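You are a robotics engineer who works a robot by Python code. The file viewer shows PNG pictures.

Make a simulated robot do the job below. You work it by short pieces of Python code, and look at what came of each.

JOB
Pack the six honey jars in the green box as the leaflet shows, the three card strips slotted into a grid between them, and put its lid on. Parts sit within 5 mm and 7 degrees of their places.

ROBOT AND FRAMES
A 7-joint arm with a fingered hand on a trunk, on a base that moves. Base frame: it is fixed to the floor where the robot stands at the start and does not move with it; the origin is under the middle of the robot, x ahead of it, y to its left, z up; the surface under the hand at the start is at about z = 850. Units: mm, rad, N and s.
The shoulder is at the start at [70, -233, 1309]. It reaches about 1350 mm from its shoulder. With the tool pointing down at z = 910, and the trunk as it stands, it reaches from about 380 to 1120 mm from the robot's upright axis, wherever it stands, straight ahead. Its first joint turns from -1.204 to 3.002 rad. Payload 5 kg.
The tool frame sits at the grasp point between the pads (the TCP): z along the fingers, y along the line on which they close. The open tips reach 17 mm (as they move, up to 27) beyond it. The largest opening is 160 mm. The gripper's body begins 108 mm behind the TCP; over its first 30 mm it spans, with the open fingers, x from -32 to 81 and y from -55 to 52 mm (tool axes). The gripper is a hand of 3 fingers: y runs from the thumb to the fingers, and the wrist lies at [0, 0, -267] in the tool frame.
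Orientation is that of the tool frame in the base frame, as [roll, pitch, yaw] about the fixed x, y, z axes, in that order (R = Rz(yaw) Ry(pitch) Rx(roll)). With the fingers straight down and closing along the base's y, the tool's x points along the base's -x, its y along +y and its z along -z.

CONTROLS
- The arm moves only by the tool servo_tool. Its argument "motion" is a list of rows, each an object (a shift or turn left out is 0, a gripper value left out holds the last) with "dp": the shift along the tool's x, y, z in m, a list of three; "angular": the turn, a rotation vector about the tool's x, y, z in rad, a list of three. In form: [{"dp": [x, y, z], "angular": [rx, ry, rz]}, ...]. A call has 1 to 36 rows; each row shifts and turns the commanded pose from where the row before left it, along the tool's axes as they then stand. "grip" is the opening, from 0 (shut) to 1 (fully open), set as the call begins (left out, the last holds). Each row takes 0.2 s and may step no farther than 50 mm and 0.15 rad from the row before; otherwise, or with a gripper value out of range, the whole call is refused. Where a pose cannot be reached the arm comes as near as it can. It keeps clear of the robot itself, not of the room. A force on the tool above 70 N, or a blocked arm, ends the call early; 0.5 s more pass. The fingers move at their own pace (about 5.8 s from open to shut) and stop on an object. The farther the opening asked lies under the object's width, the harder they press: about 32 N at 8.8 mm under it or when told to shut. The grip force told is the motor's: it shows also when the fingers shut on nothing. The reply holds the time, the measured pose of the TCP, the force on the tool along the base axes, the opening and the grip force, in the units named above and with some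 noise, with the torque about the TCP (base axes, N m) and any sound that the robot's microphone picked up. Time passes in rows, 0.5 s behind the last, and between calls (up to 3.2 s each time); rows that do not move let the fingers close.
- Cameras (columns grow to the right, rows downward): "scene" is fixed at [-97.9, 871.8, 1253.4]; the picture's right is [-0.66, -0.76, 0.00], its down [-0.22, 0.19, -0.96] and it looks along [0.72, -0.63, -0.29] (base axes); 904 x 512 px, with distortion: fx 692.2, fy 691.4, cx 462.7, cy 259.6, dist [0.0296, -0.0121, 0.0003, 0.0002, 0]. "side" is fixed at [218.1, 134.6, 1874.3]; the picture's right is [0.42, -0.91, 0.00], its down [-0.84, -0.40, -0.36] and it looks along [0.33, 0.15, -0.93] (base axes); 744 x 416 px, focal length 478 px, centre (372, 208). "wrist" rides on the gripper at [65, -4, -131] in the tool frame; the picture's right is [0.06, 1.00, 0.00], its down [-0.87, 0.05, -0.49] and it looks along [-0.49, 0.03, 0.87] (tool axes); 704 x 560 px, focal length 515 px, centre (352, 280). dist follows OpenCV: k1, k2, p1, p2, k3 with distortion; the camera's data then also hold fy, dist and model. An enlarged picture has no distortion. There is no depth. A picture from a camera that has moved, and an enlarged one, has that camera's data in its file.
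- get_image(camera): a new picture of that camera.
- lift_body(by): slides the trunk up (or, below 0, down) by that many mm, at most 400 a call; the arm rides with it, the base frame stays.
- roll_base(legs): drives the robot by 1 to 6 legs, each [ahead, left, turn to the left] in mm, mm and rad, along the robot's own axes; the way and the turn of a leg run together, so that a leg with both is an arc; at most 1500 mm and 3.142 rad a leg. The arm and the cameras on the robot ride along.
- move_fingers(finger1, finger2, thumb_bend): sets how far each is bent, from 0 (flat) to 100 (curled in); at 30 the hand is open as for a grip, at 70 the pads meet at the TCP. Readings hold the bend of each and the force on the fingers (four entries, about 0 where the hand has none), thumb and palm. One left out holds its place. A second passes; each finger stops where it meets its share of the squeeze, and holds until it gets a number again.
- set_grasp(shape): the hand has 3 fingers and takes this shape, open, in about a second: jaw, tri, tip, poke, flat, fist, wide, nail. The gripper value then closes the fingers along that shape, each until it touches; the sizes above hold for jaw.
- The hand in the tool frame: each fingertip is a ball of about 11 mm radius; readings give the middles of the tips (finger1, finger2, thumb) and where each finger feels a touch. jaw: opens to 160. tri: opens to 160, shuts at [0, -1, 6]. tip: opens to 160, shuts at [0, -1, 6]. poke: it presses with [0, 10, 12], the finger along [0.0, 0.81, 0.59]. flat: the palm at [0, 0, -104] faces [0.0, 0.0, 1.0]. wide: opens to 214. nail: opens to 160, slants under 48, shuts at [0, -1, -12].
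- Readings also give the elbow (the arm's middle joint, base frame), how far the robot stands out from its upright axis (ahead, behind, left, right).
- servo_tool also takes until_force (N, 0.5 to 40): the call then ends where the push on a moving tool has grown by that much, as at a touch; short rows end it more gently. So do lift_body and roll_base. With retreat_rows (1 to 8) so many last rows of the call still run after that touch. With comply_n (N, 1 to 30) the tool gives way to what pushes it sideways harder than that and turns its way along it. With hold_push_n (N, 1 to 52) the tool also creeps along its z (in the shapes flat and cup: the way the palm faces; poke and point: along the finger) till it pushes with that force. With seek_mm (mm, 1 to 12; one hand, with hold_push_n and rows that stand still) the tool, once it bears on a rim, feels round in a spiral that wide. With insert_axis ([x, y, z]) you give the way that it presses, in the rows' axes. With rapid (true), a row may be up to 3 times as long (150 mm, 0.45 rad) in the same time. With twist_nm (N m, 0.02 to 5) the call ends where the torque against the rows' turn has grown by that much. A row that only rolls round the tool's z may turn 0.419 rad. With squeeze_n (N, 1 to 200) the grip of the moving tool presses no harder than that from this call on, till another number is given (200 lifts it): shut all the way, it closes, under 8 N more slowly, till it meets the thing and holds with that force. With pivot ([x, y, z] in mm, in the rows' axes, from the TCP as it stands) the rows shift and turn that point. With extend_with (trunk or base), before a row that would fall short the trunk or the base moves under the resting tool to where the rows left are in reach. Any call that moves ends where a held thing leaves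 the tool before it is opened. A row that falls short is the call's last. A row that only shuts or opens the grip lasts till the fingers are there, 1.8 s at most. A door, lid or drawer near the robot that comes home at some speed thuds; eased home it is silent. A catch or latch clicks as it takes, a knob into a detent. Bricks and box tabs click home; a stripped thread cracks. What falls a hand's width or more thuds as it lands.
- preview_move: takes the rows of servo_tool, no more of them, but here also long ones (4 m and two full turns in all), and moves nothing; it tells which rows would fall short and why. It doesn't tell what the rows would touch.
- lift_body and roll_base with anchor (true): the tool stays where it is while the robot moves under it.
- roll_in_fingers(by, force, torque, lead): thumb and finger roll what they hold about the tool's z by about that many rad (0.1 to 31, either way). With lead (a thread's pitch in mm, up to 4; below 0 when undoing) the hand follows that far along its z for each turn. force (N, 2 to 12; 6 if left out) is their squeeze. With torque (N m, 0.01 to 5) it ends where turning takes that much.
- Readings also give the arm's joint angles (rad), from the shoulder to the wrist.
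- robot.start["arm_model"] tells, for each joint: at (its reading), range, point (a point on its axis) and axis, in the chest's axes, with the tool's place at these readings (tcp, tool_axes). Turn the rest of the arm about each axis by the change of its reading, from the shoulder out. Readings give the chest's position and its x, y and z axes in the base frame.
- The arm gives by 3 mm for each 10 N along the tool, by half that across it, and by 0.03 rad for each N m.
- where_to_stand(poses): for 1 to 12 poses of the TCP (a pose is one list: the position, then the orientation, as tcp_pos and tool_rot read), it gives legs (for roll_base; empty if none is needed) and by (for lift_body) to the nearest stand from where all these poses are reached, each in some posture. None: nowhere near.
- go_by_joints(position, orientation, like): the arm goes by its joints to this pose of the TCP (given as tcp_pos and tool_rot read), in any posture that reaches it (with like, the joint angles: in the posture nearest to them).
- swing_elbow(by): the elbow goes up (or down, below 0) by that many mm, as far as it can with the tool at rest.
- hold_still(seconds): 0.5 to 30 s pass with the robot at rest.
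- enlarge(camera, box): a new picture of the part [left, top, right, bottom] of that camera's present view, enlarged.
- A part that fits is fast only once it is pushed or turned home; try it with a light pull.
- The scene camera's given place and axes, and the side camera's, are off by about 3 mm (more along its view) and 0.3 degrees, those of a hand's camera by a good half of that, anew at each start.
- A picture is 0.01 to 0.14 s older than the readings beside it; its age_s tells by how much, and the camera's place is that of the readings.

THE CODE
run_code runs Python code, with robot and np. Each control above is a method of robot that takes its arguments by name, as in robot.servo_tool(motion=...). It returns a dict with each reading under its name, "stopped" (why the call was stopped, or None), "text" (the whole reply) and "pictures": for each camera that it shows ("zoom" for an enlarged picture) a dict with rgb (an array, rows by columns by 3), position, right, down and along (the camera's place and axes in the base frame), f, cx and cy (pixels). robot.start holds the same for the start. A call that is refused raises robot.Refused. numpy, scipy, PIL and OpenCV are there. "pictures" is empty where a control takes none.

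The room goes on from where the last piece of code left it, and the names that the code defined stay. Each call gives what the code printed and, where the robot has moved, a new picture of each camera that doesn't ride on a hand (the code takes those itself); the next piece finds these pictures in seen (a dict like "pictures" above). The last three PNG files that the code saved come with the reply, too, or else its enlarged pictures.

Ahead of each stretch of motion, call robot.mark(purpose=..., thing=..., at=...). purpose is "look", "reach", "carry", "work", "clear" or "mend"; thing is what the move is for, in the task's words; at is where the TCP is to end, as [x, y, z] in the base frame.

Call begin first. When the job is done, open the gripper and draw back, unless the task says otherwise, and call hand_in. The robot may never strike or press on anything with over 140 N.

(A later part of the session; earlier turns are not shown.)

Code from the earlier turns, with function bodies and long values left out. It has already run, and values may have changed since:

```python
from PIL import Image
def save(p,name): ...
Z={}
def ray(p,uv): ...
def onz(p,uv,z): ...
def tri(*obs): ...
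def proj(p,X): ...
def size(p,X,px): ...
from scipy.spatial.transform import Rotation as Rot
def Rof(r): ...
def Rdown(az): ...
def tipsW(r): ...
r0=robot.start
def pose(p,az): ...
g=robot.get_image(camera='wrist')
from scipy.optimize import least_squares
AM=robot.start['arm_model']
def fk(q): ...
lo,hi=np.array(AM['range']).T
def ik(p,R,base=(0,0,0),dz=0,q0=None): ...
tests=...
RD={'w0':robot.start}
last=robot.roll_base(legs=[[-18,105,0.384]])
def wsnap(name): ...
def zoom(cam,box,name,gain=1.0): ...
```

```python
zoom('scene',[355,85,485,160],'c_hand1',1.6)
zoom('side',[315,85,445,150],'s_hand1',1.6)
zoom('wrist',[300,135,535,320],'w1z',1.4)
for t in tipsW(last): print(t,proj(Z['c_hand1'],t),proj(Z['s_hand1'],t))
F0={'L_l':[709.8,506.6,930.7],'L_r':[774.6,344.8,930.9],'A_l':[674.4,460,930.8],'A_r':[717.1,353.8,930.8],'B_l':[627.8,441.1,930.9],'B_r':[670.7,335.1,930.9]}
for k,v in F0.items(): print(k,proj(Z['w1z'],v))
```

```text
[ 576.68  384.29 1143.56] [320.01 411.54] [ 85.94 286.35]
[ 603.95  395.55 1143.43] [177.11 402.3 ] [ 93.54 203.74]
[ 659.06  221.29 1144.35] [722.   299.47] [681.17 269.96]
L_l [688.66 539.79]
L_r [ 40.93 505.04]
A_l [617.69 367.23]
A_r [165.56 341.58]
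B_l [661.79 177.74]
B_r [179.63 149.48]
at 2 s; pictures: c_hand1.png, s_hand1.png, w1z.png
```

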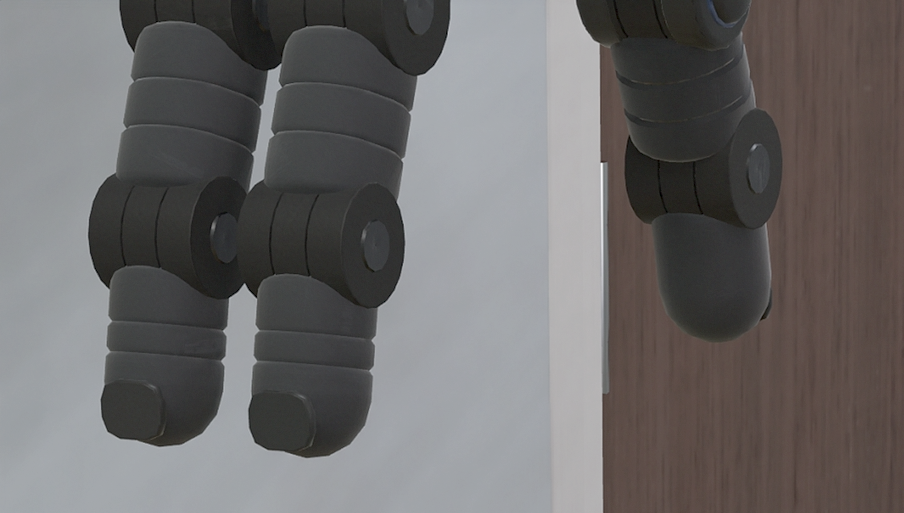

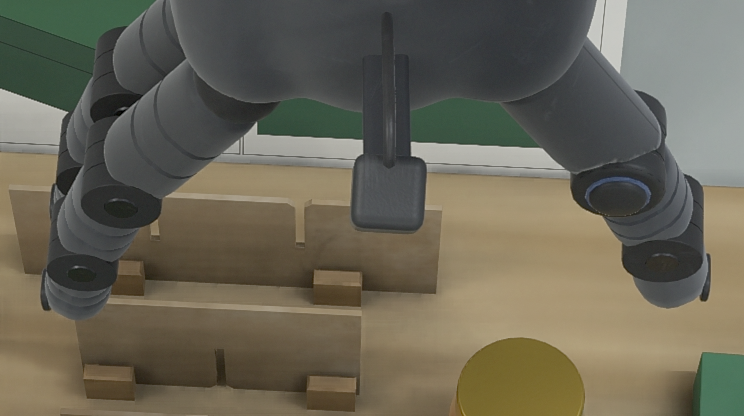

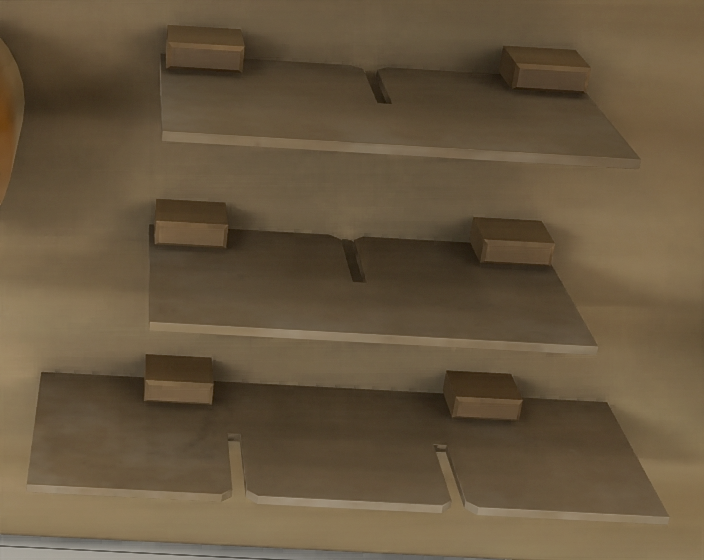

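```python
def camof(n): return 'scene' if n[0]=='c' else 'side' if n[0]=='s' else 'wrist'
CAL={'scene':np.zeros(6),'side':np.zeros(6),'wrist':np.zeros(6)}
def cor(n,cal=None):
    p=Z[n];c=(cal or CAL)[camof(n)]
    M=np.c_[p['right'],p['down'],p['along']];U,_,Vt=np.linalg.svd(M);M=U@Vt
    M2=M@Rot.from_rotvec(c[3:]/1000).as_matrix()
    return dict(position=np.array(p['position'])+M@c[:3],right=M2[:,0],down=M2[:,1],along=M2[:,2],f=p['f'],cx=p['cx'],cy=p['cy'])
OBS=[];KN=[]
def ob(pic,**kw):
    for k,v in kw.items(): OBS.append((pic,k,np.array(v,float)))
ob('s_strips',L_l=(132.5,53),L_r=(581.5,73.5),A_l=(197.5,169),A_r=(497.5,183),B_l=(185.5,286),B_r=(490.5,300))
ob('c_strips',L_l=(83.5,226),L_r=(493,40),A_l=(316,220),A_r=(575,94),B_l=(476,252),B_r=(724,120))
ob('w1z',L_l=(667.5,519),L_r=(27.5,488),A_l=(597,349),A_r=(150,326),B_l=(639.5,162),B_r=(162.5,136))
ob('s_box',far_l=(164,43.5),far_r=(577.5,64.5),near_r=(566.5,332),near_l=(134.5,308),near_l_bot=(160,361))
ob('c_box',far_l=(183,189),far_r=(416,43),near_r=(690,87),near_l=(498,253),near_l_bot=(498,480))
ob('w1',far_l=(622,25.5),far_r=(308,3),lid_fl=(179,225.5))
ob('s_lid',lid_fl=(239,32),lid_fr=(471.5,48.5),lid_nr=(475.5,367))
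ob('c_lid',lid_fr=(163,133),lid_nr=(590,201))
ob('w0',lid_fr=(524,265),lid_nr=(486,29))
def kn(pic,i,uv,r=None): KN.append((pic,tipsW(r or RD[pic])[i],np.array(uv,float)))
kn('c_hand0',0,(336,448),r0);kn('c_hand0',1,(284,443),r0);kn('c_hand0',2,(578,419),r0)
kn('s_hand0',0,(133,231),r0);kn('s_hand0',2,(540,358),r0)
kn('c_hand1',0,(310,398));kn('c_hand1',1,(164,388));kn('c_hand1',2,(715,285))
kn('s_hand1',0,(78,288));kn('s_hand1',2,(669,274))
def bundle(verbose=True):
    global CAL,PT
    names=sorted({k for _,k,_ in OBS if sum(1 for o in OBS if o[1]==k)>1})
    X0=np.array([tri(*[(cor(p),uv) for p,k,uv in OBS if k==n])[0] for n in names])
    sig={'scene':[2.5,2.5,5,4.5,4.5,4.5],'side':[2.5,2.5,5,4.5,4.5,4.5],'wrist':[1.5,1.5,2.5,2.7,2.7,2.7]}
    def f(x,show=False):
        cal={'scene':x[:6],'side':x[6:12],'wrist':x[12:18]};X=dict(zip(names,x[18:].reshape(-1,3)))
        cc={p:cor(p,cal) for p in {o[0] for o in OBS}|{o[0] for o in KN}}
        r=[cal[k]/sig[k] for k in cal]
        for p,k,uv in OBS:
            if k not in X: continue
            c=cc[p];s=((X[k]-c['position'])@c['along'])/c['f'];e=(proj(c,X[k])-uv)*s
            r.append(e/np.hypot(0.8*s,0.3 if p[0]=='w' else 0.1))
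            if show and np.linalg.norm(e)>0.7:print(p,k,e)
        for p,Xk,uv in KN:
            c=cc[p];s=((Xk-c['position'])@c['along'])/c['f'];e=(proj(c,Xk)-uv)*s;r.append(e/np.hypot(0.6,s))
            if show and np.linalg.norm(e)>0.7:print(p,'tip',e)
        return np.concatenate(r)
    s=least_squares(f,np.r_[CAL['scene'],CAL['side'],CAL['wrist'],X0.ravel()],loss='soft_l1',f_scale=2)
    x=s.x;CAL={'scene':x[:6],'side':x[6:12],'wrist':x[12:18]};PT=dict(zip(names,x[18:].reshape(-1,3)))
    sd=np.sqrt(np.diag(np.linalg.inv(s.jac.T@s.jac)))[18:].reshape(-1,3)
    if verbose:
        f(x,True);print(CAL,s.cost)
        for n,d in zip(names,sd):print(n,PT[n],d)
bundle()
```

```text
c_box far_r [-1.13 -0.16]
w1 far_l [-0.73 -0.79]
w0 lid_fr [-0.74  0.19]
w0 lid_nr [-0.05  0.85]
c_hand0 tip [0.45 0.96]
c_hand0 tip [0.27 1.28]
s_hand1 tip [ 0.46 -1.03]
{'scene': array([-1.7 ,  0.06,  8.16, -1.62,  2.94,  1.85]), 'side': array([ 2.  , -1.48, -1.85, -1.52,  0.8 ,  2.68]), 'wrist': array([-0.02,  1.49, -3.57, -5.73,  0.64,  3.49])} 25.475133348055774
A_l [676.05 456.98 929.4 ] [0.75 0.64 0.68]
A_r [718.97 350.67 928.72] [0.73 0.59 0.65]
B_l [629.54 438.4  929.47] [0.72 0.61 0.63]
B_r [672.61 332.18 928.75] [0.69 0.55 0.6 ]
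L_l [711.5  503.33 929.2 ] [0.8  0.7  0.75]
L_r [776.59 341.44 928.83] [0.78 0.62 0.72]
far_l [515.44 429.82 947.32] [0.72 0.6  0.64]
far_r [583.58 259.83 946.35] [0.7  0.53 0.62]
lid_fl [778.24 224.94 896.11] [2.37 0.71 4.03]
lid_fr [826.56 102.55 891.3 ] [0.91 0.72 0.75]
lid_nr [647.1   35.98 890.99] [0.76 0.6  0.65]
near_l [403.4  384.46 946.78] [0.74 0.59 0.73]
near_l_bot [402.24 384.17 864.08] [0.85 0.67 0.82]
near_r [470.83 214.42 946.26] [0.65 0.52 0.69]
at 2 s; pictures: none, as the robot has not moved
```

```python
from scipy.spatial.transform import Slerp
def cur(): return np.array(last['tcp_pos'],float),Rof(last)
def rows_from(poses,p0,R0):
    rows=[]
    for p,R in poses:
        rows.append({'dp':[float(x) for x in R0.T@(p-p0)/1000],'angular':[float(x) for x in Rot.from_matrix(R0.T@R).as_rotvec()]});p0,R0=p,R
    return rows
def plan(pts,R1=None,step=40,n=None,rad=40,rot=(0,1),start=None):
    p0,R0=start or cur();R1=R0 if R1 is None else R1
    W=[p0]+[np.array(p,float) for p in pts];D=[W[0]]
    for i in range(1,len(W)-1):
        a,b,c=W[i-1:i+2];la,lc=np.linalg.norm(a-b),np.linalg.norm(c-b)
        s=b+(a-b)/la*min(rad,la/2);e=b+(c-b)/lc*min(rad,lc/2)
        D+=[(1-t)**2*s+2*t*(1-t)*b+t*t*e for t in np.linspace(0,1,15)]
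    D=np.array(D+[W[-1]]);L=np.r_[0,np.cumsum(np.linalg.norm(np.diff(D,axis=0),axis=1)+1e-9)]
    rv=Rot.from_matrix(R0.T@R1).as_rotvec();ang=np.linalg.norm(rv)
    n=max(n or 1,int(np.ceil(1.25*max(L[-1]/step,ang/(rot[1]-rot[0])/0.14))))
    t=np.arange(1,n+1)/n;a=0.2
    s=np.where(t<a,t*t/(2*a),np.where(t>1-a,1-a-(1-t)**2/(2*a),t-a/2))/(1-a)
    poses=[(np.array([np.interp(si*L[-1],L,D[:,k]) for k in range(3)]),R0@Rot.from_rotvec(rv*np.clip((si-rot[0])/(rot[1]-rot[0]),0,1)).as_matrix()) for si in s]
    return rows_from(poses,p0,R0)
def show(r=None):
    r=r or last
    print({k:r.get(k) for k in ['t','stopped','tcp_pos','tool_rot','ft_force','moment','width','finger_force','finger forces','fingertips','joint angles']})
    std=('t:','tcp_pos','tool_rot','ft_force','moment','width','finger_force','shape','bend','finger forces','fingertips','joint angles','elbow','trunk','robot x','stands','chest')
    for l in r['text'].split('\n'):
        if not l.startswith(std): print('   >',l)
def servo(rows,**kw):
    global last
    last=robot.servo_tool(motion=rows,**kw);show();return last
def go(pts,R1=None,step=40,n=None,rad=40,rot=(0,1),still=0,**kw):
    return servo(plan(pts,R1,step,n,rad,rot)+[{'dp':[0,0,0]}]*still,**kw)
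Lc=(PT['L_l']+PT['L_r'])/2
rows=plan([[Lc[0],Lc[1],1030],[Lc[0],Lc[1],968]],Rdown(201.9),n=22,rot=(0,0.85))
print(robot.preview_move(motion=rows)['text'])
servo(rows,grip=30/160)
wsnap('w2')
zoom('scene',[255,225,375,335],'c_2',1.5)
zoom('side',[305,80,415,142],'s_2',1.5)
for t in tipsW(last): print(t,proj(cor('c_2'),t),proj(cor('s_2'),t),proj(cor('w2'),t))
for k in ['L_l','L_r','A_l','A_r','B_l','B_r']:print(k,proj(cor('w2'),PT[k]))
```

```text
every row is in reach
fingertips at the last pose, as now bent (base frame): [[665.0, 376.0, 963.0], [654.0, 404.0, 963.0], [829.0, 458.0, 965.0]]
{'t': 7.5, 'stopped': None, 'tcp_pos': [742.7, 423.0, 969.1], 'tool_rot': [3.138, 0.001, -1.191], 'ft_force': [-0.8, -0.2, 0.8], 'moment': [0.02, -0.01, 0.02], 'width': 29.7, 'finger_force': 0.1, 'finger forces': [0.1, 0.1, 0.0, 0.0, 0.0, 0.0], 'fingertips': [[14.6, 25.8, 6.5], [-15.5, 26.7, 6.5], [-0.4, -27.3, 5.1]], 'joint angles': [1.951, 0.192, -2.161, 1.504, -1.082, 0.401, -0.265]}
   > joints allow a turn about the tool's z of: [3.316, -2.967]
[724.13 399.87 962.68] [526.66 180.9 ] [366.34 255.64] [449.05 193.94]
[712.13 427.49 962.71] [465.38 208.72] [275.27 253.52] [437.41 284.25]
[767.89 433.49 963.9 ] [354.07 166.49] [332.16 115.32] [264.83 233.53]
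L_l [341.2 381.6]
L_r [ 370.98 -111.45]
A_l [465.61 331.46]
A_r [527.   22.8]
B_l [584.61 337.02]
B_r [686.73  33.56]
at 8 s; pictures: scene, side, w2.png, c_2.png, s_2.png
```

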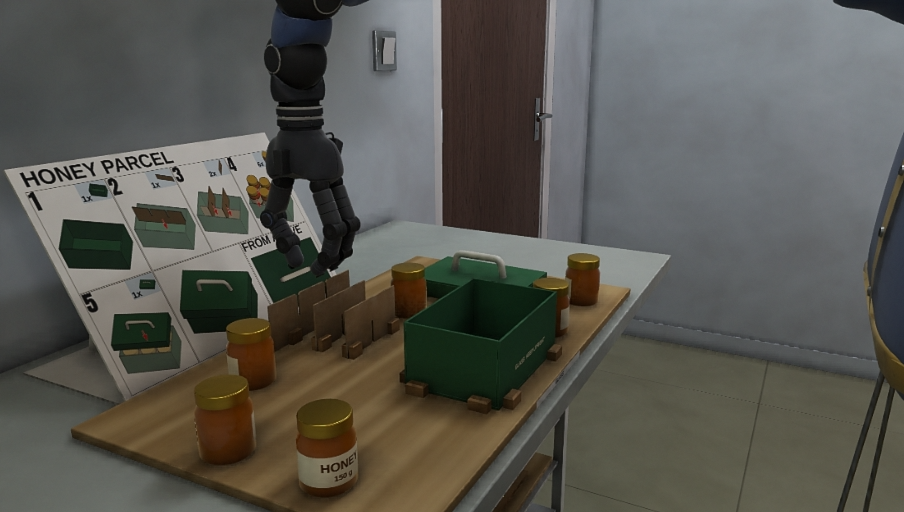

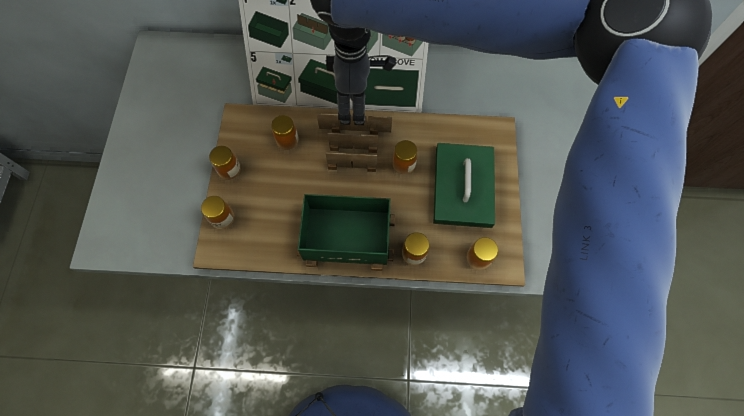

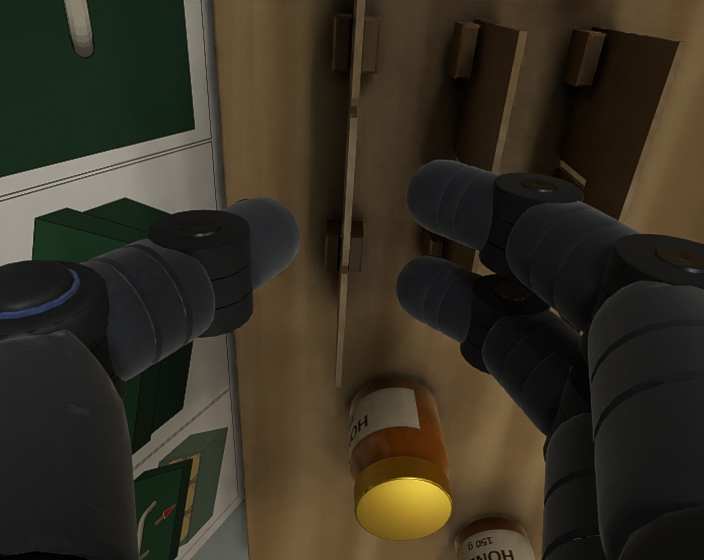

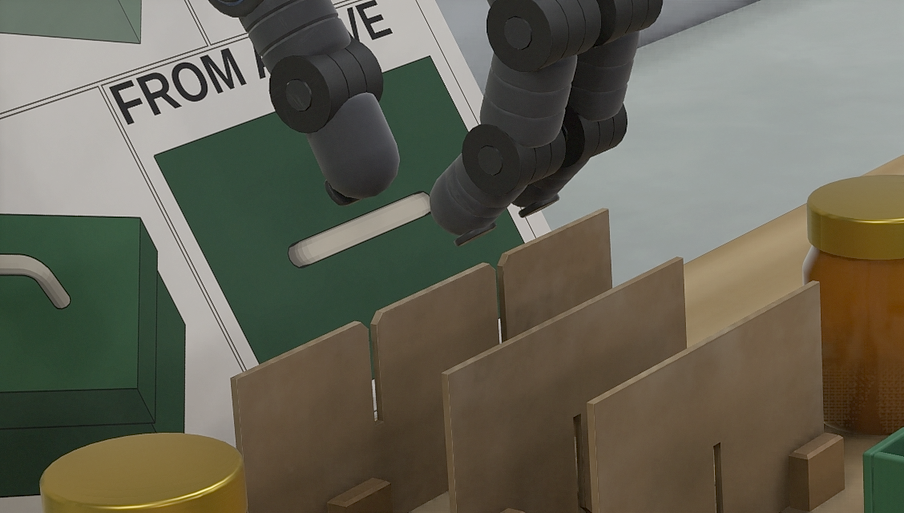

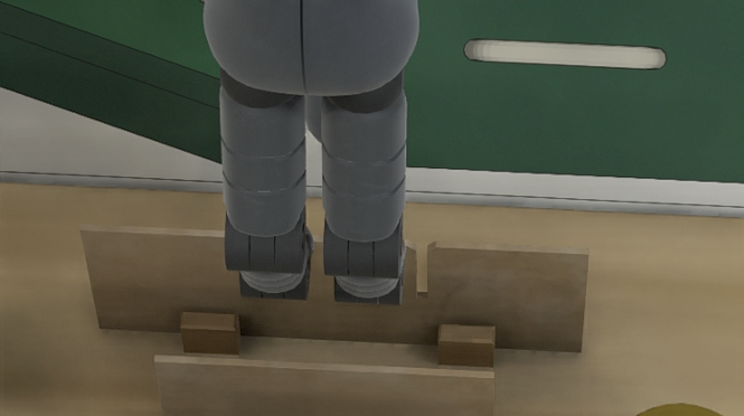

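```python
ob('w2',L_l=(339,386.5),A_r=(523,31),B_r=(681,41))
kn('w2',0,(447,197));kn('w2',1,(432,290));kn('w2',2,(261,236))
kn('c_2',1,(464,203));kn('c_2',2,(363,162))
bundle()
def ontoolx(n,uv,x,axis=0):
    r=RD[n];o,d=ray(cor(n),uv);R=Rof(r);o=R.T@(o-r['tcp_pos']);d=R.T@d;return o+d*(x-o[axis])/d[axis]
print('f2 distal',ontoolx('c_2',(490,159),-28.5),'mid',ontoolx('c_2',(517,32),-29.5),'thumb',ontoolx('c_2',(298,95),-14))
print('f1 distal',ontoolx('w2',(540,186),28.5),'mid',ontoolx('w2',(682,256),29.5),'thumb',ontoolx('w2',(198,229),14),ontoolx('w2',(25,288),16))
print('open f1 distal',ontoolx('c_hand1',(376,245),28.5),'bottom',ontoolx('c_hand1',(370,307),27.5),'thumb',ontoolx('c_hand1',(759,168),14))
print('nail',ontoolx('c_2',(457,245),-20),ontoolx('c_2',(343,205),-3))
zoom('wrist',[210,140,500,340],'w2z',1.6)
for t in tipsW(last): print(proj(cor('w2z'),t))
```

```text
c_box far_r [-1.16 -0.16]
w1 far_l [-0.66 -0.71]
w0 lid_fr [-1.14  0.04]
w0 lid_nr [-0.45  0.69]
c_hand0 tip [0.48 0.88]
c_hand0 tip [0.4  1.18]
c_hand1 tip [ 0.58 -0.42]
s_hand1 tip [ 0.73 -1.25]
w2 tip [ 0.53 -0.81]
c_2 tip [1.07 0.66]
c_2 tip [-1.85  0.34]
{'scene': array([-0.39,  0.42,  4.83, -2.05,  1.62,  0.84]), 'side': array([ 4.78, -1.82, -3.58, -2.58, -2.8 ,  1.45]), 'wrist': array([ 1.01,  0.18, -3.67, -7.71,  1.48,  2.26])} 35.655199539736046
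A_l [675.09 458.23 928.71] [0.43 0.34 0.48]
A_r [718.19 351.76 928.06] [0.38 0.3  0.45]
B_l [628.52 439.5  928.81] [0.42 0.33 0.46]
B_r [671.86 333.13 928.03] [0.37 0.29 0.42]
L_l [710.46 504.82 928.58] [0.41 0.36 0.5 ]
L_r [775.91 342.63 928.14] [0.5  0.35 0.52]
far_l [514.29 430.64 946.73] [0.46 0.39 0.54]
far_r [582.77 260.43 945.8 ] [0.5  0.4  0.54]
lid_fl [777.71 225.96 895.22] [2.25 0.53 3.89]
lid_fr [825.92 103.64 890.75] [0.7  0.54 0.66]
lid_nr [646.36  36.62 890.56] [0.56 0.47 0.56]
near_l [402.08 384.93 946.24] [0.51 0.46 0.64]
near_l_bot [400.71 384.78 863.42] [0.57 0.49 0.68]
near_r [469.94 214.56 945.74] [0.49 0.45 0.6 ]
f2 distal [-28.5   46.61 -13.86] mid [-29.5   59.8  -52.93] thumb [-14.   -36.04 -18.71]
f1 distal [ 28.5   41.49 -20.29] mid [ 29.5   54.13 -56.25] thumb [ 14.   -37.52 -22.76] [ 16.   -59.34 -55.66]
open f1 distal [ 28.5   89.69 -20.38] bottom [27.5  90.47 -9.98] thumb [ 14.   -83.73 -19.87]
nail [-20.    25.49  17.59] [ -3.   -31.75  18.34]
[570.71 177.13]
[542.93 395.18]
[123.89 272.29]
at 8 s; pictures: w2z.png
```

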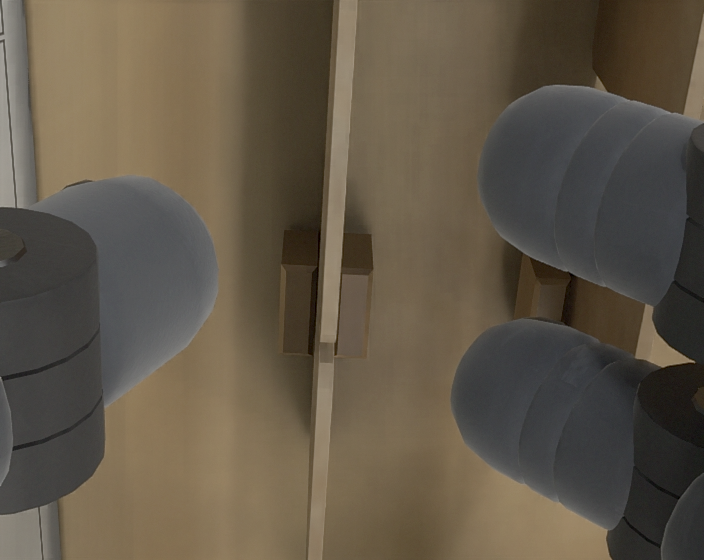

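```python
KN[:]=[k for k in KN if k[0]!='w2' and not(k[0]=='c_2' and k[2][0]==363)]
kn('w2z',0,(567,174));kn('w2z',1,(532,398));kn('w2z',2,(124,270))
bundle(False)
Lc=(PT['L_l']+PT['L_r'])/2;d=PT['L_l']-PT['L_r'];azL=np.degrees(np.arctan2(d[1],d[0]))+90;print(Lc,azL,CAL)
R=Rdown(azL);p=Lc+0.5*R[:,1];p[2]=923.5
robot.mark(purpose='reach',thing='long card strip',at=list(map(float,p)))
go([p],R,n=7,grip=12/160)
zoom('wrist',[210,140,500,340],'w3z',1.6)
```

```text
[742.87 423.46 928.73] 201.97268263630446 {'scene': array([-0.66,  0.11,  5.93, -2.08,  2.04,  0.81]), 'side': array([ 4.49, -2.35, -3.32, -3.11, -2.55,  1.7 ]), 'wrist': array([ 1.66,  0.53, -4.  , -6.56, -0.12,  2.06])}
{'t': 9.2, 'stopped': None, 'tcp_pos': [742.9, 424.4, 923.4], 'tool_rot': [-3.137, -0.004, -1.191], 'ft_force': [0.1, -0.3, -0.3], 'moment': [0.0, 0.0, -0.02], 'width': 11.9, 'finger_force': 0.1, 'finger forces': [0.0, 0.0, 0.0, 0.1, 0.0, 0.1], 'fingertips': [[15.6, 16.9, 6.8], [-14.3, 16.5, 7.3], [-0.4, -17.9, 5.1]], 'joint angles': [1.902, 0.18, -2.183, 1.499, -1.045, 0.351, -0.255]}
   > joints allow a turn about the tool's z of: [3.316, -2.967]
at 10 s; pictures: scene, side, w3z.png
```

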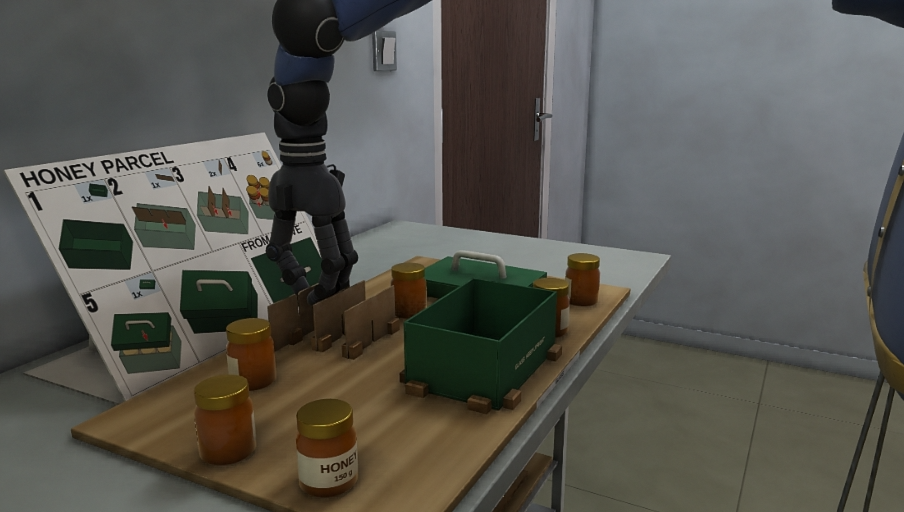

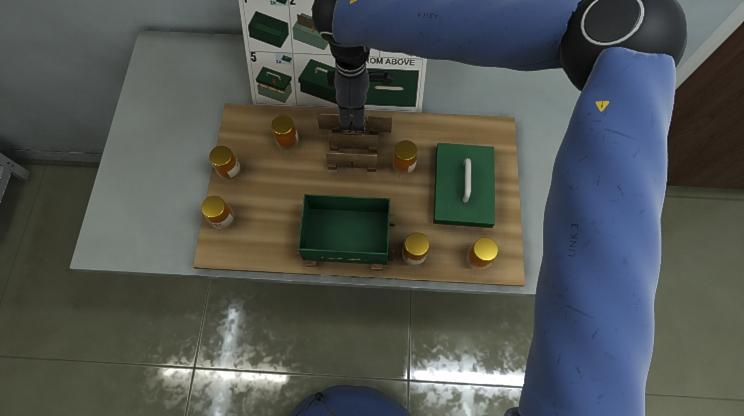

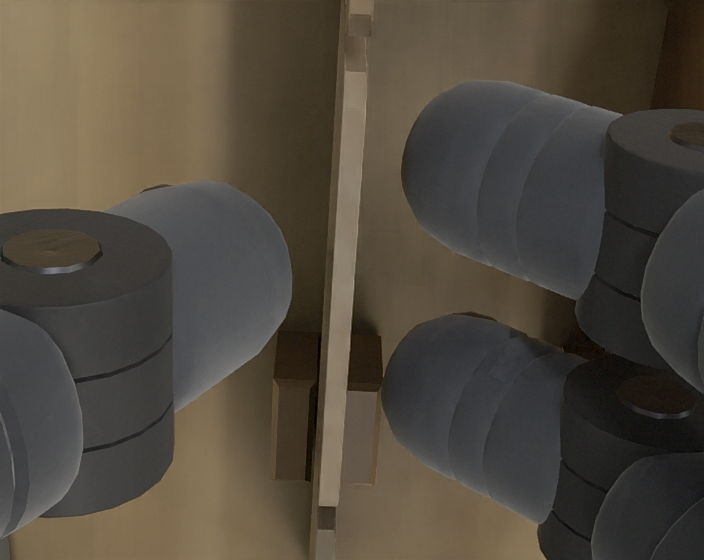

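```python
STILL=[{'dp':[0,0,0]}]
servo(STILL*3,grip=0,squeeze_n=6)
zoom('wrist',[210,140,500,340],'w4z',1.6)
zoom('scene',[255,262,425,362],'c_4',1.3)
```

```text
{'t': 11.0, 'stopped': None, 'tcp_pos': [742.9, 424.3, 923.8], 'tool_rot': [-3.137, -0.003, -1.191], 'ft_force': [-0.9, -0.2, 0.4], 'moment': [-0.02, 0.01, -0.01], 'width': 0.0, 'finger_force': 6.0, 'finger forces': [3.0, 3.0, 0.0, 0.1, 5.8, 0.0], 'fingertips': [[14.8, 9.2, 6.1], [-14.9, 8.7, 6.0], [-0.1, -11.6, 5.8]], 'joint angles': [1.902, 0.182, -2.183, 1.499, -1.045, 0.351, -0.255]}
   > mean force: [-0.2, 0.01, 0.47]
   > touch: [[14.9, 0.3, 7.6], [-14.7, -0.2, 6.8], [-0.7, -2.1, 4.1]]
   > joints allow a turn about the tool's z of: [3.316, -2.967]
at 11 s; pictures: scene, side, w4z.png, c_4.png
```

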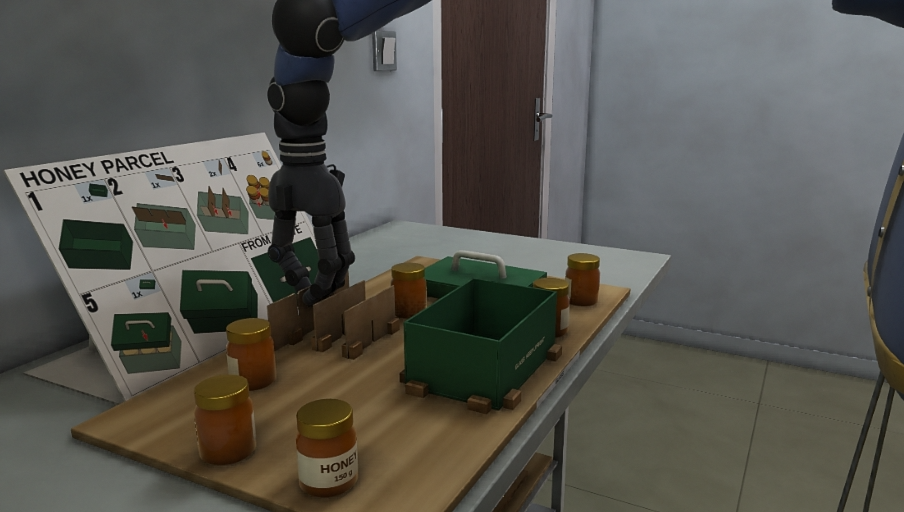

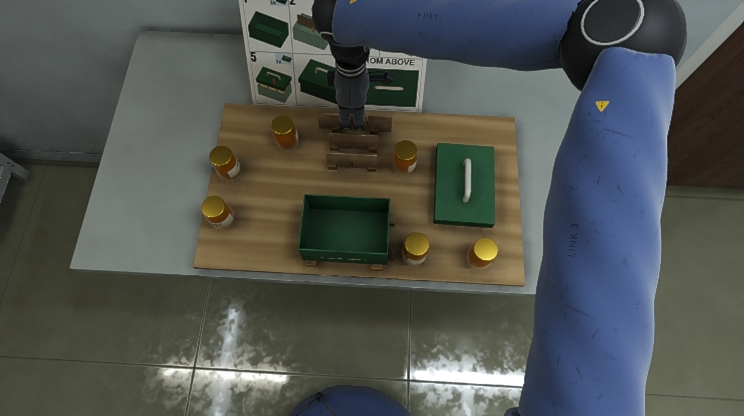

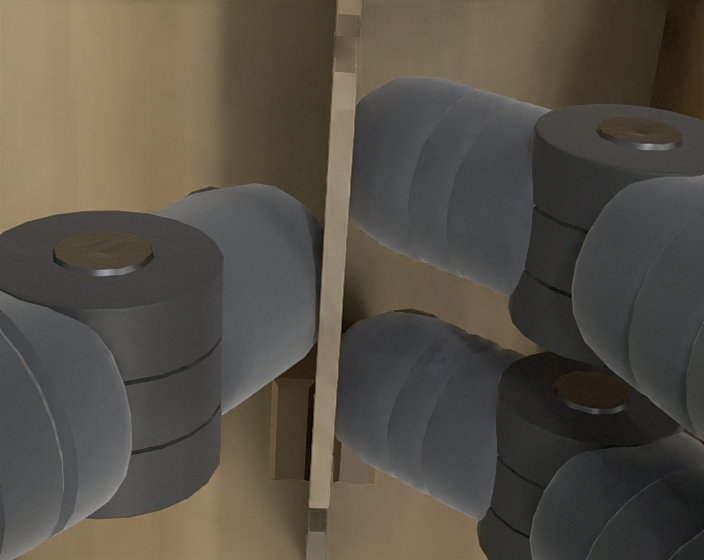

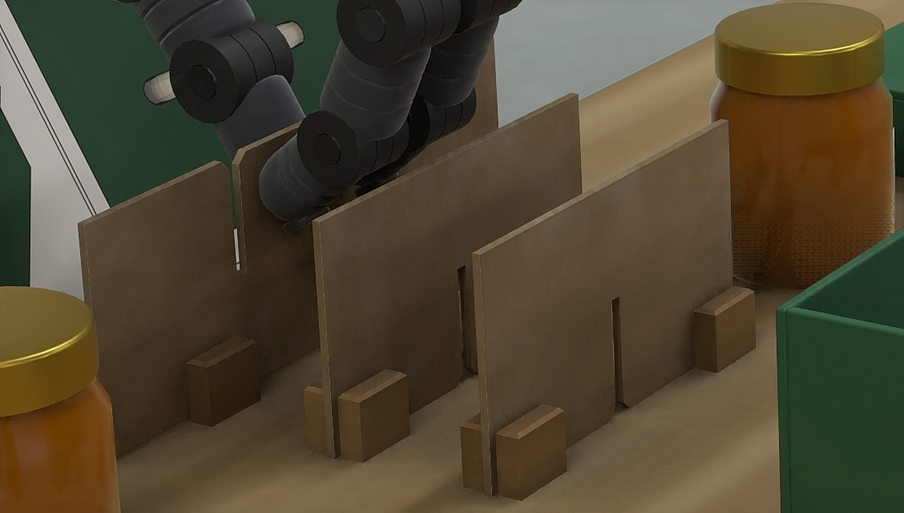

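```python
def boxframe():
    global BC,BU,BV,BAZ
    BC=sum(PT[k] for k in ['far_l','far_r','near_r','near_l'])/4
    d=PT['far_l']-PT['far_r']+PT['near_l']-PT['near_r'];a1=np.arctan2(-d[0],d[1])
    d=PT['far_l']+PT['far_r']-PT['near_l']-PT['near_r'];a2=np.arctan2(d[1],d[0])
    a=0.7*a1+0.3*a2;BAZ=np.degrees(a);BU=np.array([np.cos(a),np.sin(a),0]);BV=np.array([-np.sin(a),np.cos(a),0]);print('box',BC,BAZ)
def B(u,v,z): p=BC+u*BU+v*BV;p[2]=z;return p
def toB(p): p=np.array(p,float);return np.array([(p-BC)@BU,(p-BC)@BV,p[2]])
def mark(purpose,thing,at): robot.mark(purpose=purpose,thing=thing,at=[float(x) for x in at])
boxframe()
p,R=cur()
mark('carry','long card strip',B(-1,0,927))
go([[p[0],p[1],1040],B(-1,0,1040),B(-1,0,1016)],Rdown(BAZ+180),step=30,rad=45,rot=(0.2,1))
wsnap('w5')
zoom('scene',[385,205,585,420],'c_5',1.3)
zoom('side',[270,175,425,272],'s_5',1.4)
print(toB(last['tcp_pos']))
```

```text
box [492.17 322.61 946.53] 21.90100347833913
{'t': 14.7, 'stopped': None, 'tcp_pos': [491.4, 319.7, 1016.4], 'tool_rot': [3.141, 0.001, -1.181], 'ft_force': [-0.4, -0.4, 0.4], 'moment': [0.01, 0.02, -0.02], 'width': 0.0, 'finger_force': 6.1, 'finger forces': [2.9, 2.8, 0.0, 0.0, 5.9, 0.0], 'fingertips': [[14.8, 9.2, 6.1], [-14.9, 8.7, 6.0], [-0.1, -11.6, 5.8]], 'joint angles': [2.075, 0.326, -2.002, 2.183, -1.093, 0.244, 0.236]}
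   > touch: [[15.4, 0.9, 6.4], [-15.0, -0.4, 6.7], [-0.2, -2.1, 4.2]]
   > joints allow a turn about the tool's z of: [2.793, -3.316]
[  -1.8    -2.41 1016.4 ]
at 15 s; pictures: scene, side, w5.png, c_5.png, s_5.png
```

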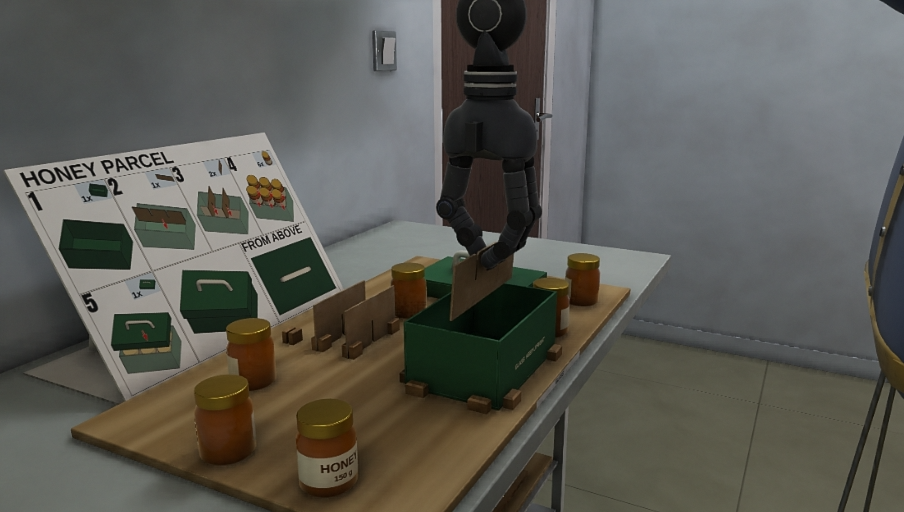

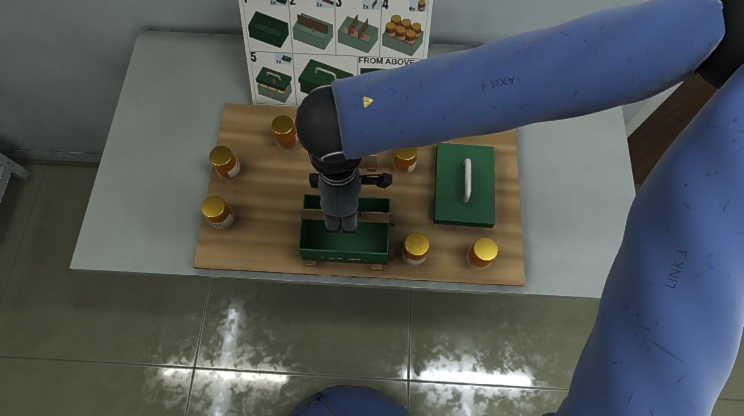

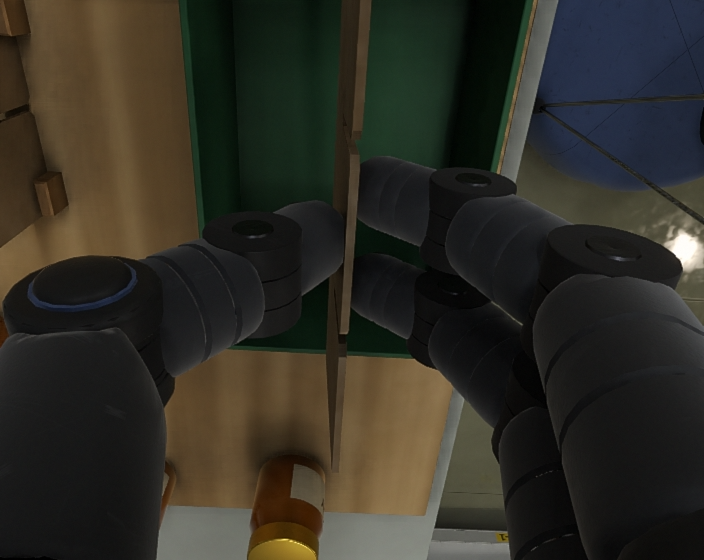

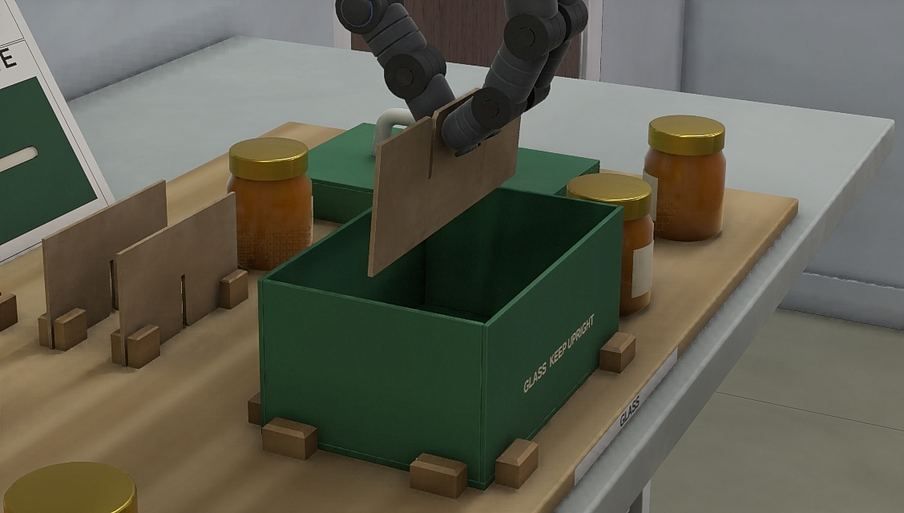

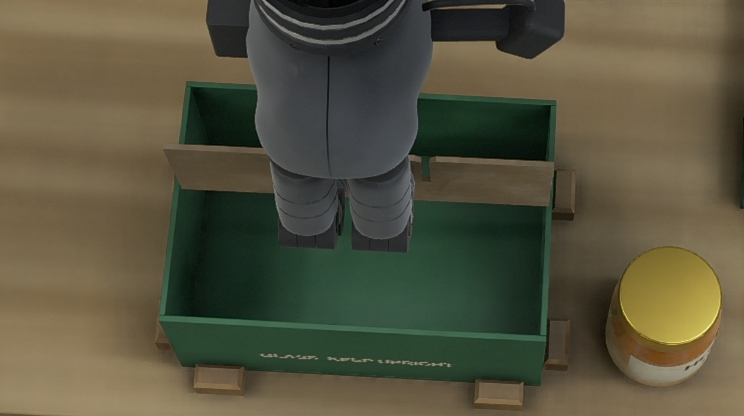

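```python
zoom('scene',[400,245,560,345],'c_5b',1.6)
zoom('side',[292,190,400,255],'s_5b',1.8)
zoom('wrist',[200,300,440,490],'w5z',1.8)
```

```text
at 15 s; pictures: c_5b.png, s_5b.png, w5z.png
```

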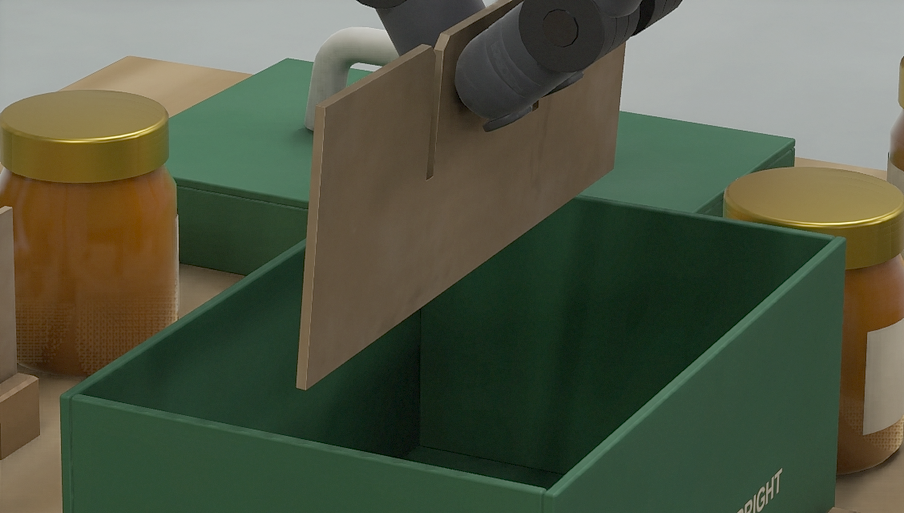

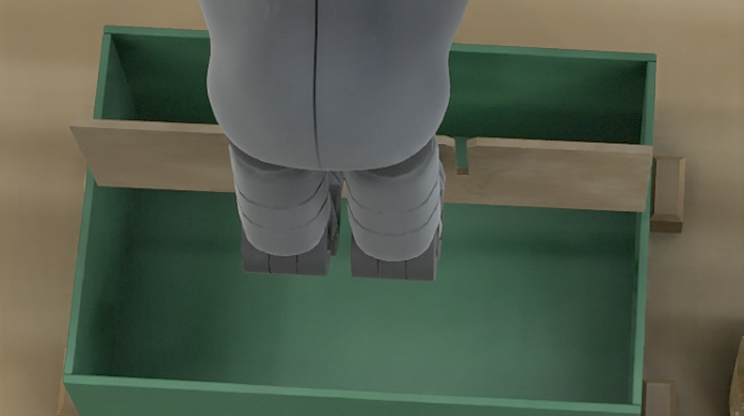

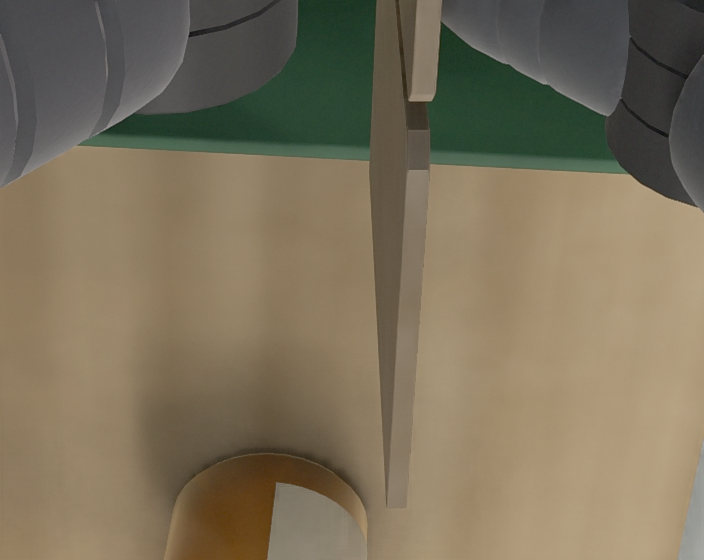

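```python
ob('s_5b',far_l=(104,25.5),far_r=(657,54),near_r=(642,412),near_l=(63,380.5),L5_tl=(70,126),L5_bl=(98,185),L5_br=(645,211.5))
ob('c_5b',far_l=(60,396),near_r=(846,238),near_l=(553,498),L5_tl=(326.5,108),L5_bl=(306.5,389.5),L5_br=(614,167),lid_fr=(287,58),lid_nr=(795,138))
ob('w5z',L5_tl=(406,508))
bundle();boxframe()
for k in ['L5_tl','L5_bl','L5_br','far_l','far_r','near_l','near_r']:print(k,toB(PT[k]))
print('tr',toB(onz(cor('s_5b'),(652.5,152),PT['L5_br'][2]+65)))
print('rim left outer by wrist',toB(onz(cor('w5z'),(200,151.5),BC[2])),toB(onz(cor('w5z'),(600,173),BC[2])),'inner',toB(onz(cor('w5z'),(500,156),BC[2])))
print('strip bl far face',toB(onz(cor('w5z'),(369,174),PT['L5_bl'][2])))
print('inner',[toB(onz(cor('s_5b'),uv,BC[2])) for uv in [(111,34),(648,62),(633,404),(73,373)]])
```

```text
c_box far_r [-1.33 -0.19]
c_box near_l [0.75 0.59]
w1 far_l [-0.63 -0.62]
w0 lid_fr [-1.1  -0.08]
c_hand0 tip [0.62 0.9 ]
c_hand0 tip [0.47 1.12]
s_hand0 tip [ 0.64 -0.56]
c_hand1 tip [ 0.76 -0.19]
s_hand1 tip [ 1.05 -1.25]
c_2 tip [0.6  0.94]
w2z tip [ 0.66 -0.29]
w2z tip [-0.93  0.29]
{'scene': array([-2.49, -1.89,  6.5 , -3.94,  3.85, -0.58]), 'side': array([ 3.7 , -2.97, -3.37, -3.8 , -1.98,  2.14]), 'wrist': array([ 2.24,  0.33, -3.25, -6.49, -0.95,  1.91])} 47.356487078949996
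A_l [674.64 457.93 929.24] [0.44 0.34 0.54]
A_r [717.6  351.64 928.49] [0.38 0.29 0.51]
B_l [628.16 439.29 929.45] [0.42 0.33 0.51]
B_r [671.41 333.1  928.5 ] [0.37 0.28 0.46]
L5_bl [461.28 402.64 957.84] [0.43 0.37 0.51]
L5_br [527.89 240.53 956.5 ] [0.41 0.36 0.45]
L5_tl [ 457.38  400.16 1023.2 ] [0.36 0.36 0.45]
L_l [710.01 504.34 928.97] [0.4  0.36 0.57]
L_r [775.24 342.46 928.44] [0.51 0.35 0.59]
far_l [514.4  430.56 947.37] [0.39 0.33 0.47]
far_r [582.65 260.68 946.51] [0.42 0.32 0.54]
lid_fl [777.67 225.95 894.56] [2.22 0.52 3.84]
lid_fr [825.28 103.41 890.81] [0.66 0.51 0.62]
lid_nr [645.94  36.7  891.23] [0.54 0.44 0.5 ]
near_l [401.63 385.04 947.04] [0.43 0.39 0.55]
near_l_bot [400.63 384.9  864.76] [0.57 0.48 0.64]
near_r [469.71 214.89 946.62] [0.4  0.36 0.48]
box [492.1  322.79 946.89] 21.901481750662054
L5_tl [  -3.35   84.73 1023.2 ]
L5_bl [  1.19  85.58 957.84]
L5_br [  2.52 -89.68 956.5 ]
far_l [ 60.89  91.67 947.37]
far_r [ 60.85 -91.41 946.51]
near_l [-60.72  91.5  947.04]
near_r [-61.02 -91.76 946.62]
tr [  -1.5   -90.16 1021.5 ]
rim left outer by wrist [ 33.74  91.54 946.89] [-34.54  91.48 946.89] inner [-17.15  89.01 946.89]
strip bl far face [  4.75  85.61 957.84]
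inner [array([ 58.31,  88.99, 946.89]), array([ 57.96, -88.59, 946.89]), array([-58.62, -88.81, 946.89]), array([-58.16,  88.7 , 946.89])]
at 15 s; pictures: none, as the robot has not moved
```

```python
def frame(e1,e3):
    e1=e1/np.linalg.norm(e1);e3=e3-e1*(e1@e3);e3/=np.linalg.norm(e3);return np.c_[e1,np.cross(e3,e1),e3]
tl,bl,br=PT['L5_tl'],PT['L5_bl'],PT['L5_br'];tr=onz(cor('s_5b'),(652.5,152),br[2]+65.3)
Fs=frame(tl+bl-tr-br,tl+tr-bl-br);Ft=frame(BV+[0,0,0.003],np.array([0,0,1.]))
dR=Ft@Fs.T;print(np.degrees(Rot.from_matrix(dR).as_rotvec()))
cb=(bl+br)/2+1.5*BU
p,R=cur();p1=B(0,0,950)+dR@(p-cb);R1=dR@R;print(toB(p1))
go([p1],R1,n=4)
print(toB(last['tcp_pos']),np.degrees(Rot.from_matrix(Rof(last)@R1.T).as_rotvec()))
zoom('scene',[400,245,560,345],'c_6',1.6)
zoom('side',[292,190,400,255],'s_6',1.8)
zoom('wrist',[200,300,440,490],'w6z',1.8)
```

```text
[-1.69  3.42 -0.48]
[  -1.22   -0.23 1009.44]
{'t': 15.8, 'stopped': None, 'tcp_pos': [492.0, 323.9, 1009.6], 'tool_rot': [3.077, 0.0, -1.191], 'ft_force': [0.3, 0.4, 0.5], 'moment': [0.02, -0.03, 0.02], 'width': 0.0, 'finger_force': 6.0, 'finger forces': [3.0, 2.8, 0.1, 0.1, 5.9, 0.0], 'fingertips': [[14.8, 9.2, 6.1], [-14.9, 8.7, 6.0], [-0.1, -11.6, 5.8]], 'joint angles': [2.051, 0.323, -2.005, 2.136, -1.093, 0.305, 0.206]}
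   > touch: [[15.6, -0.4, 5.6], [-15.3, 0.0, 5.8], [0.4, -2.5, 5.7]]
   > joints allow a turn about the tool's z of: [2.793, -3.316]
[   0.32    1.06 1009.6 ] [ 0.26 -0.04 -0.1 ]
at 16 s; pictures: scene, side, c_6.png, s_6.png, w6z.png
```

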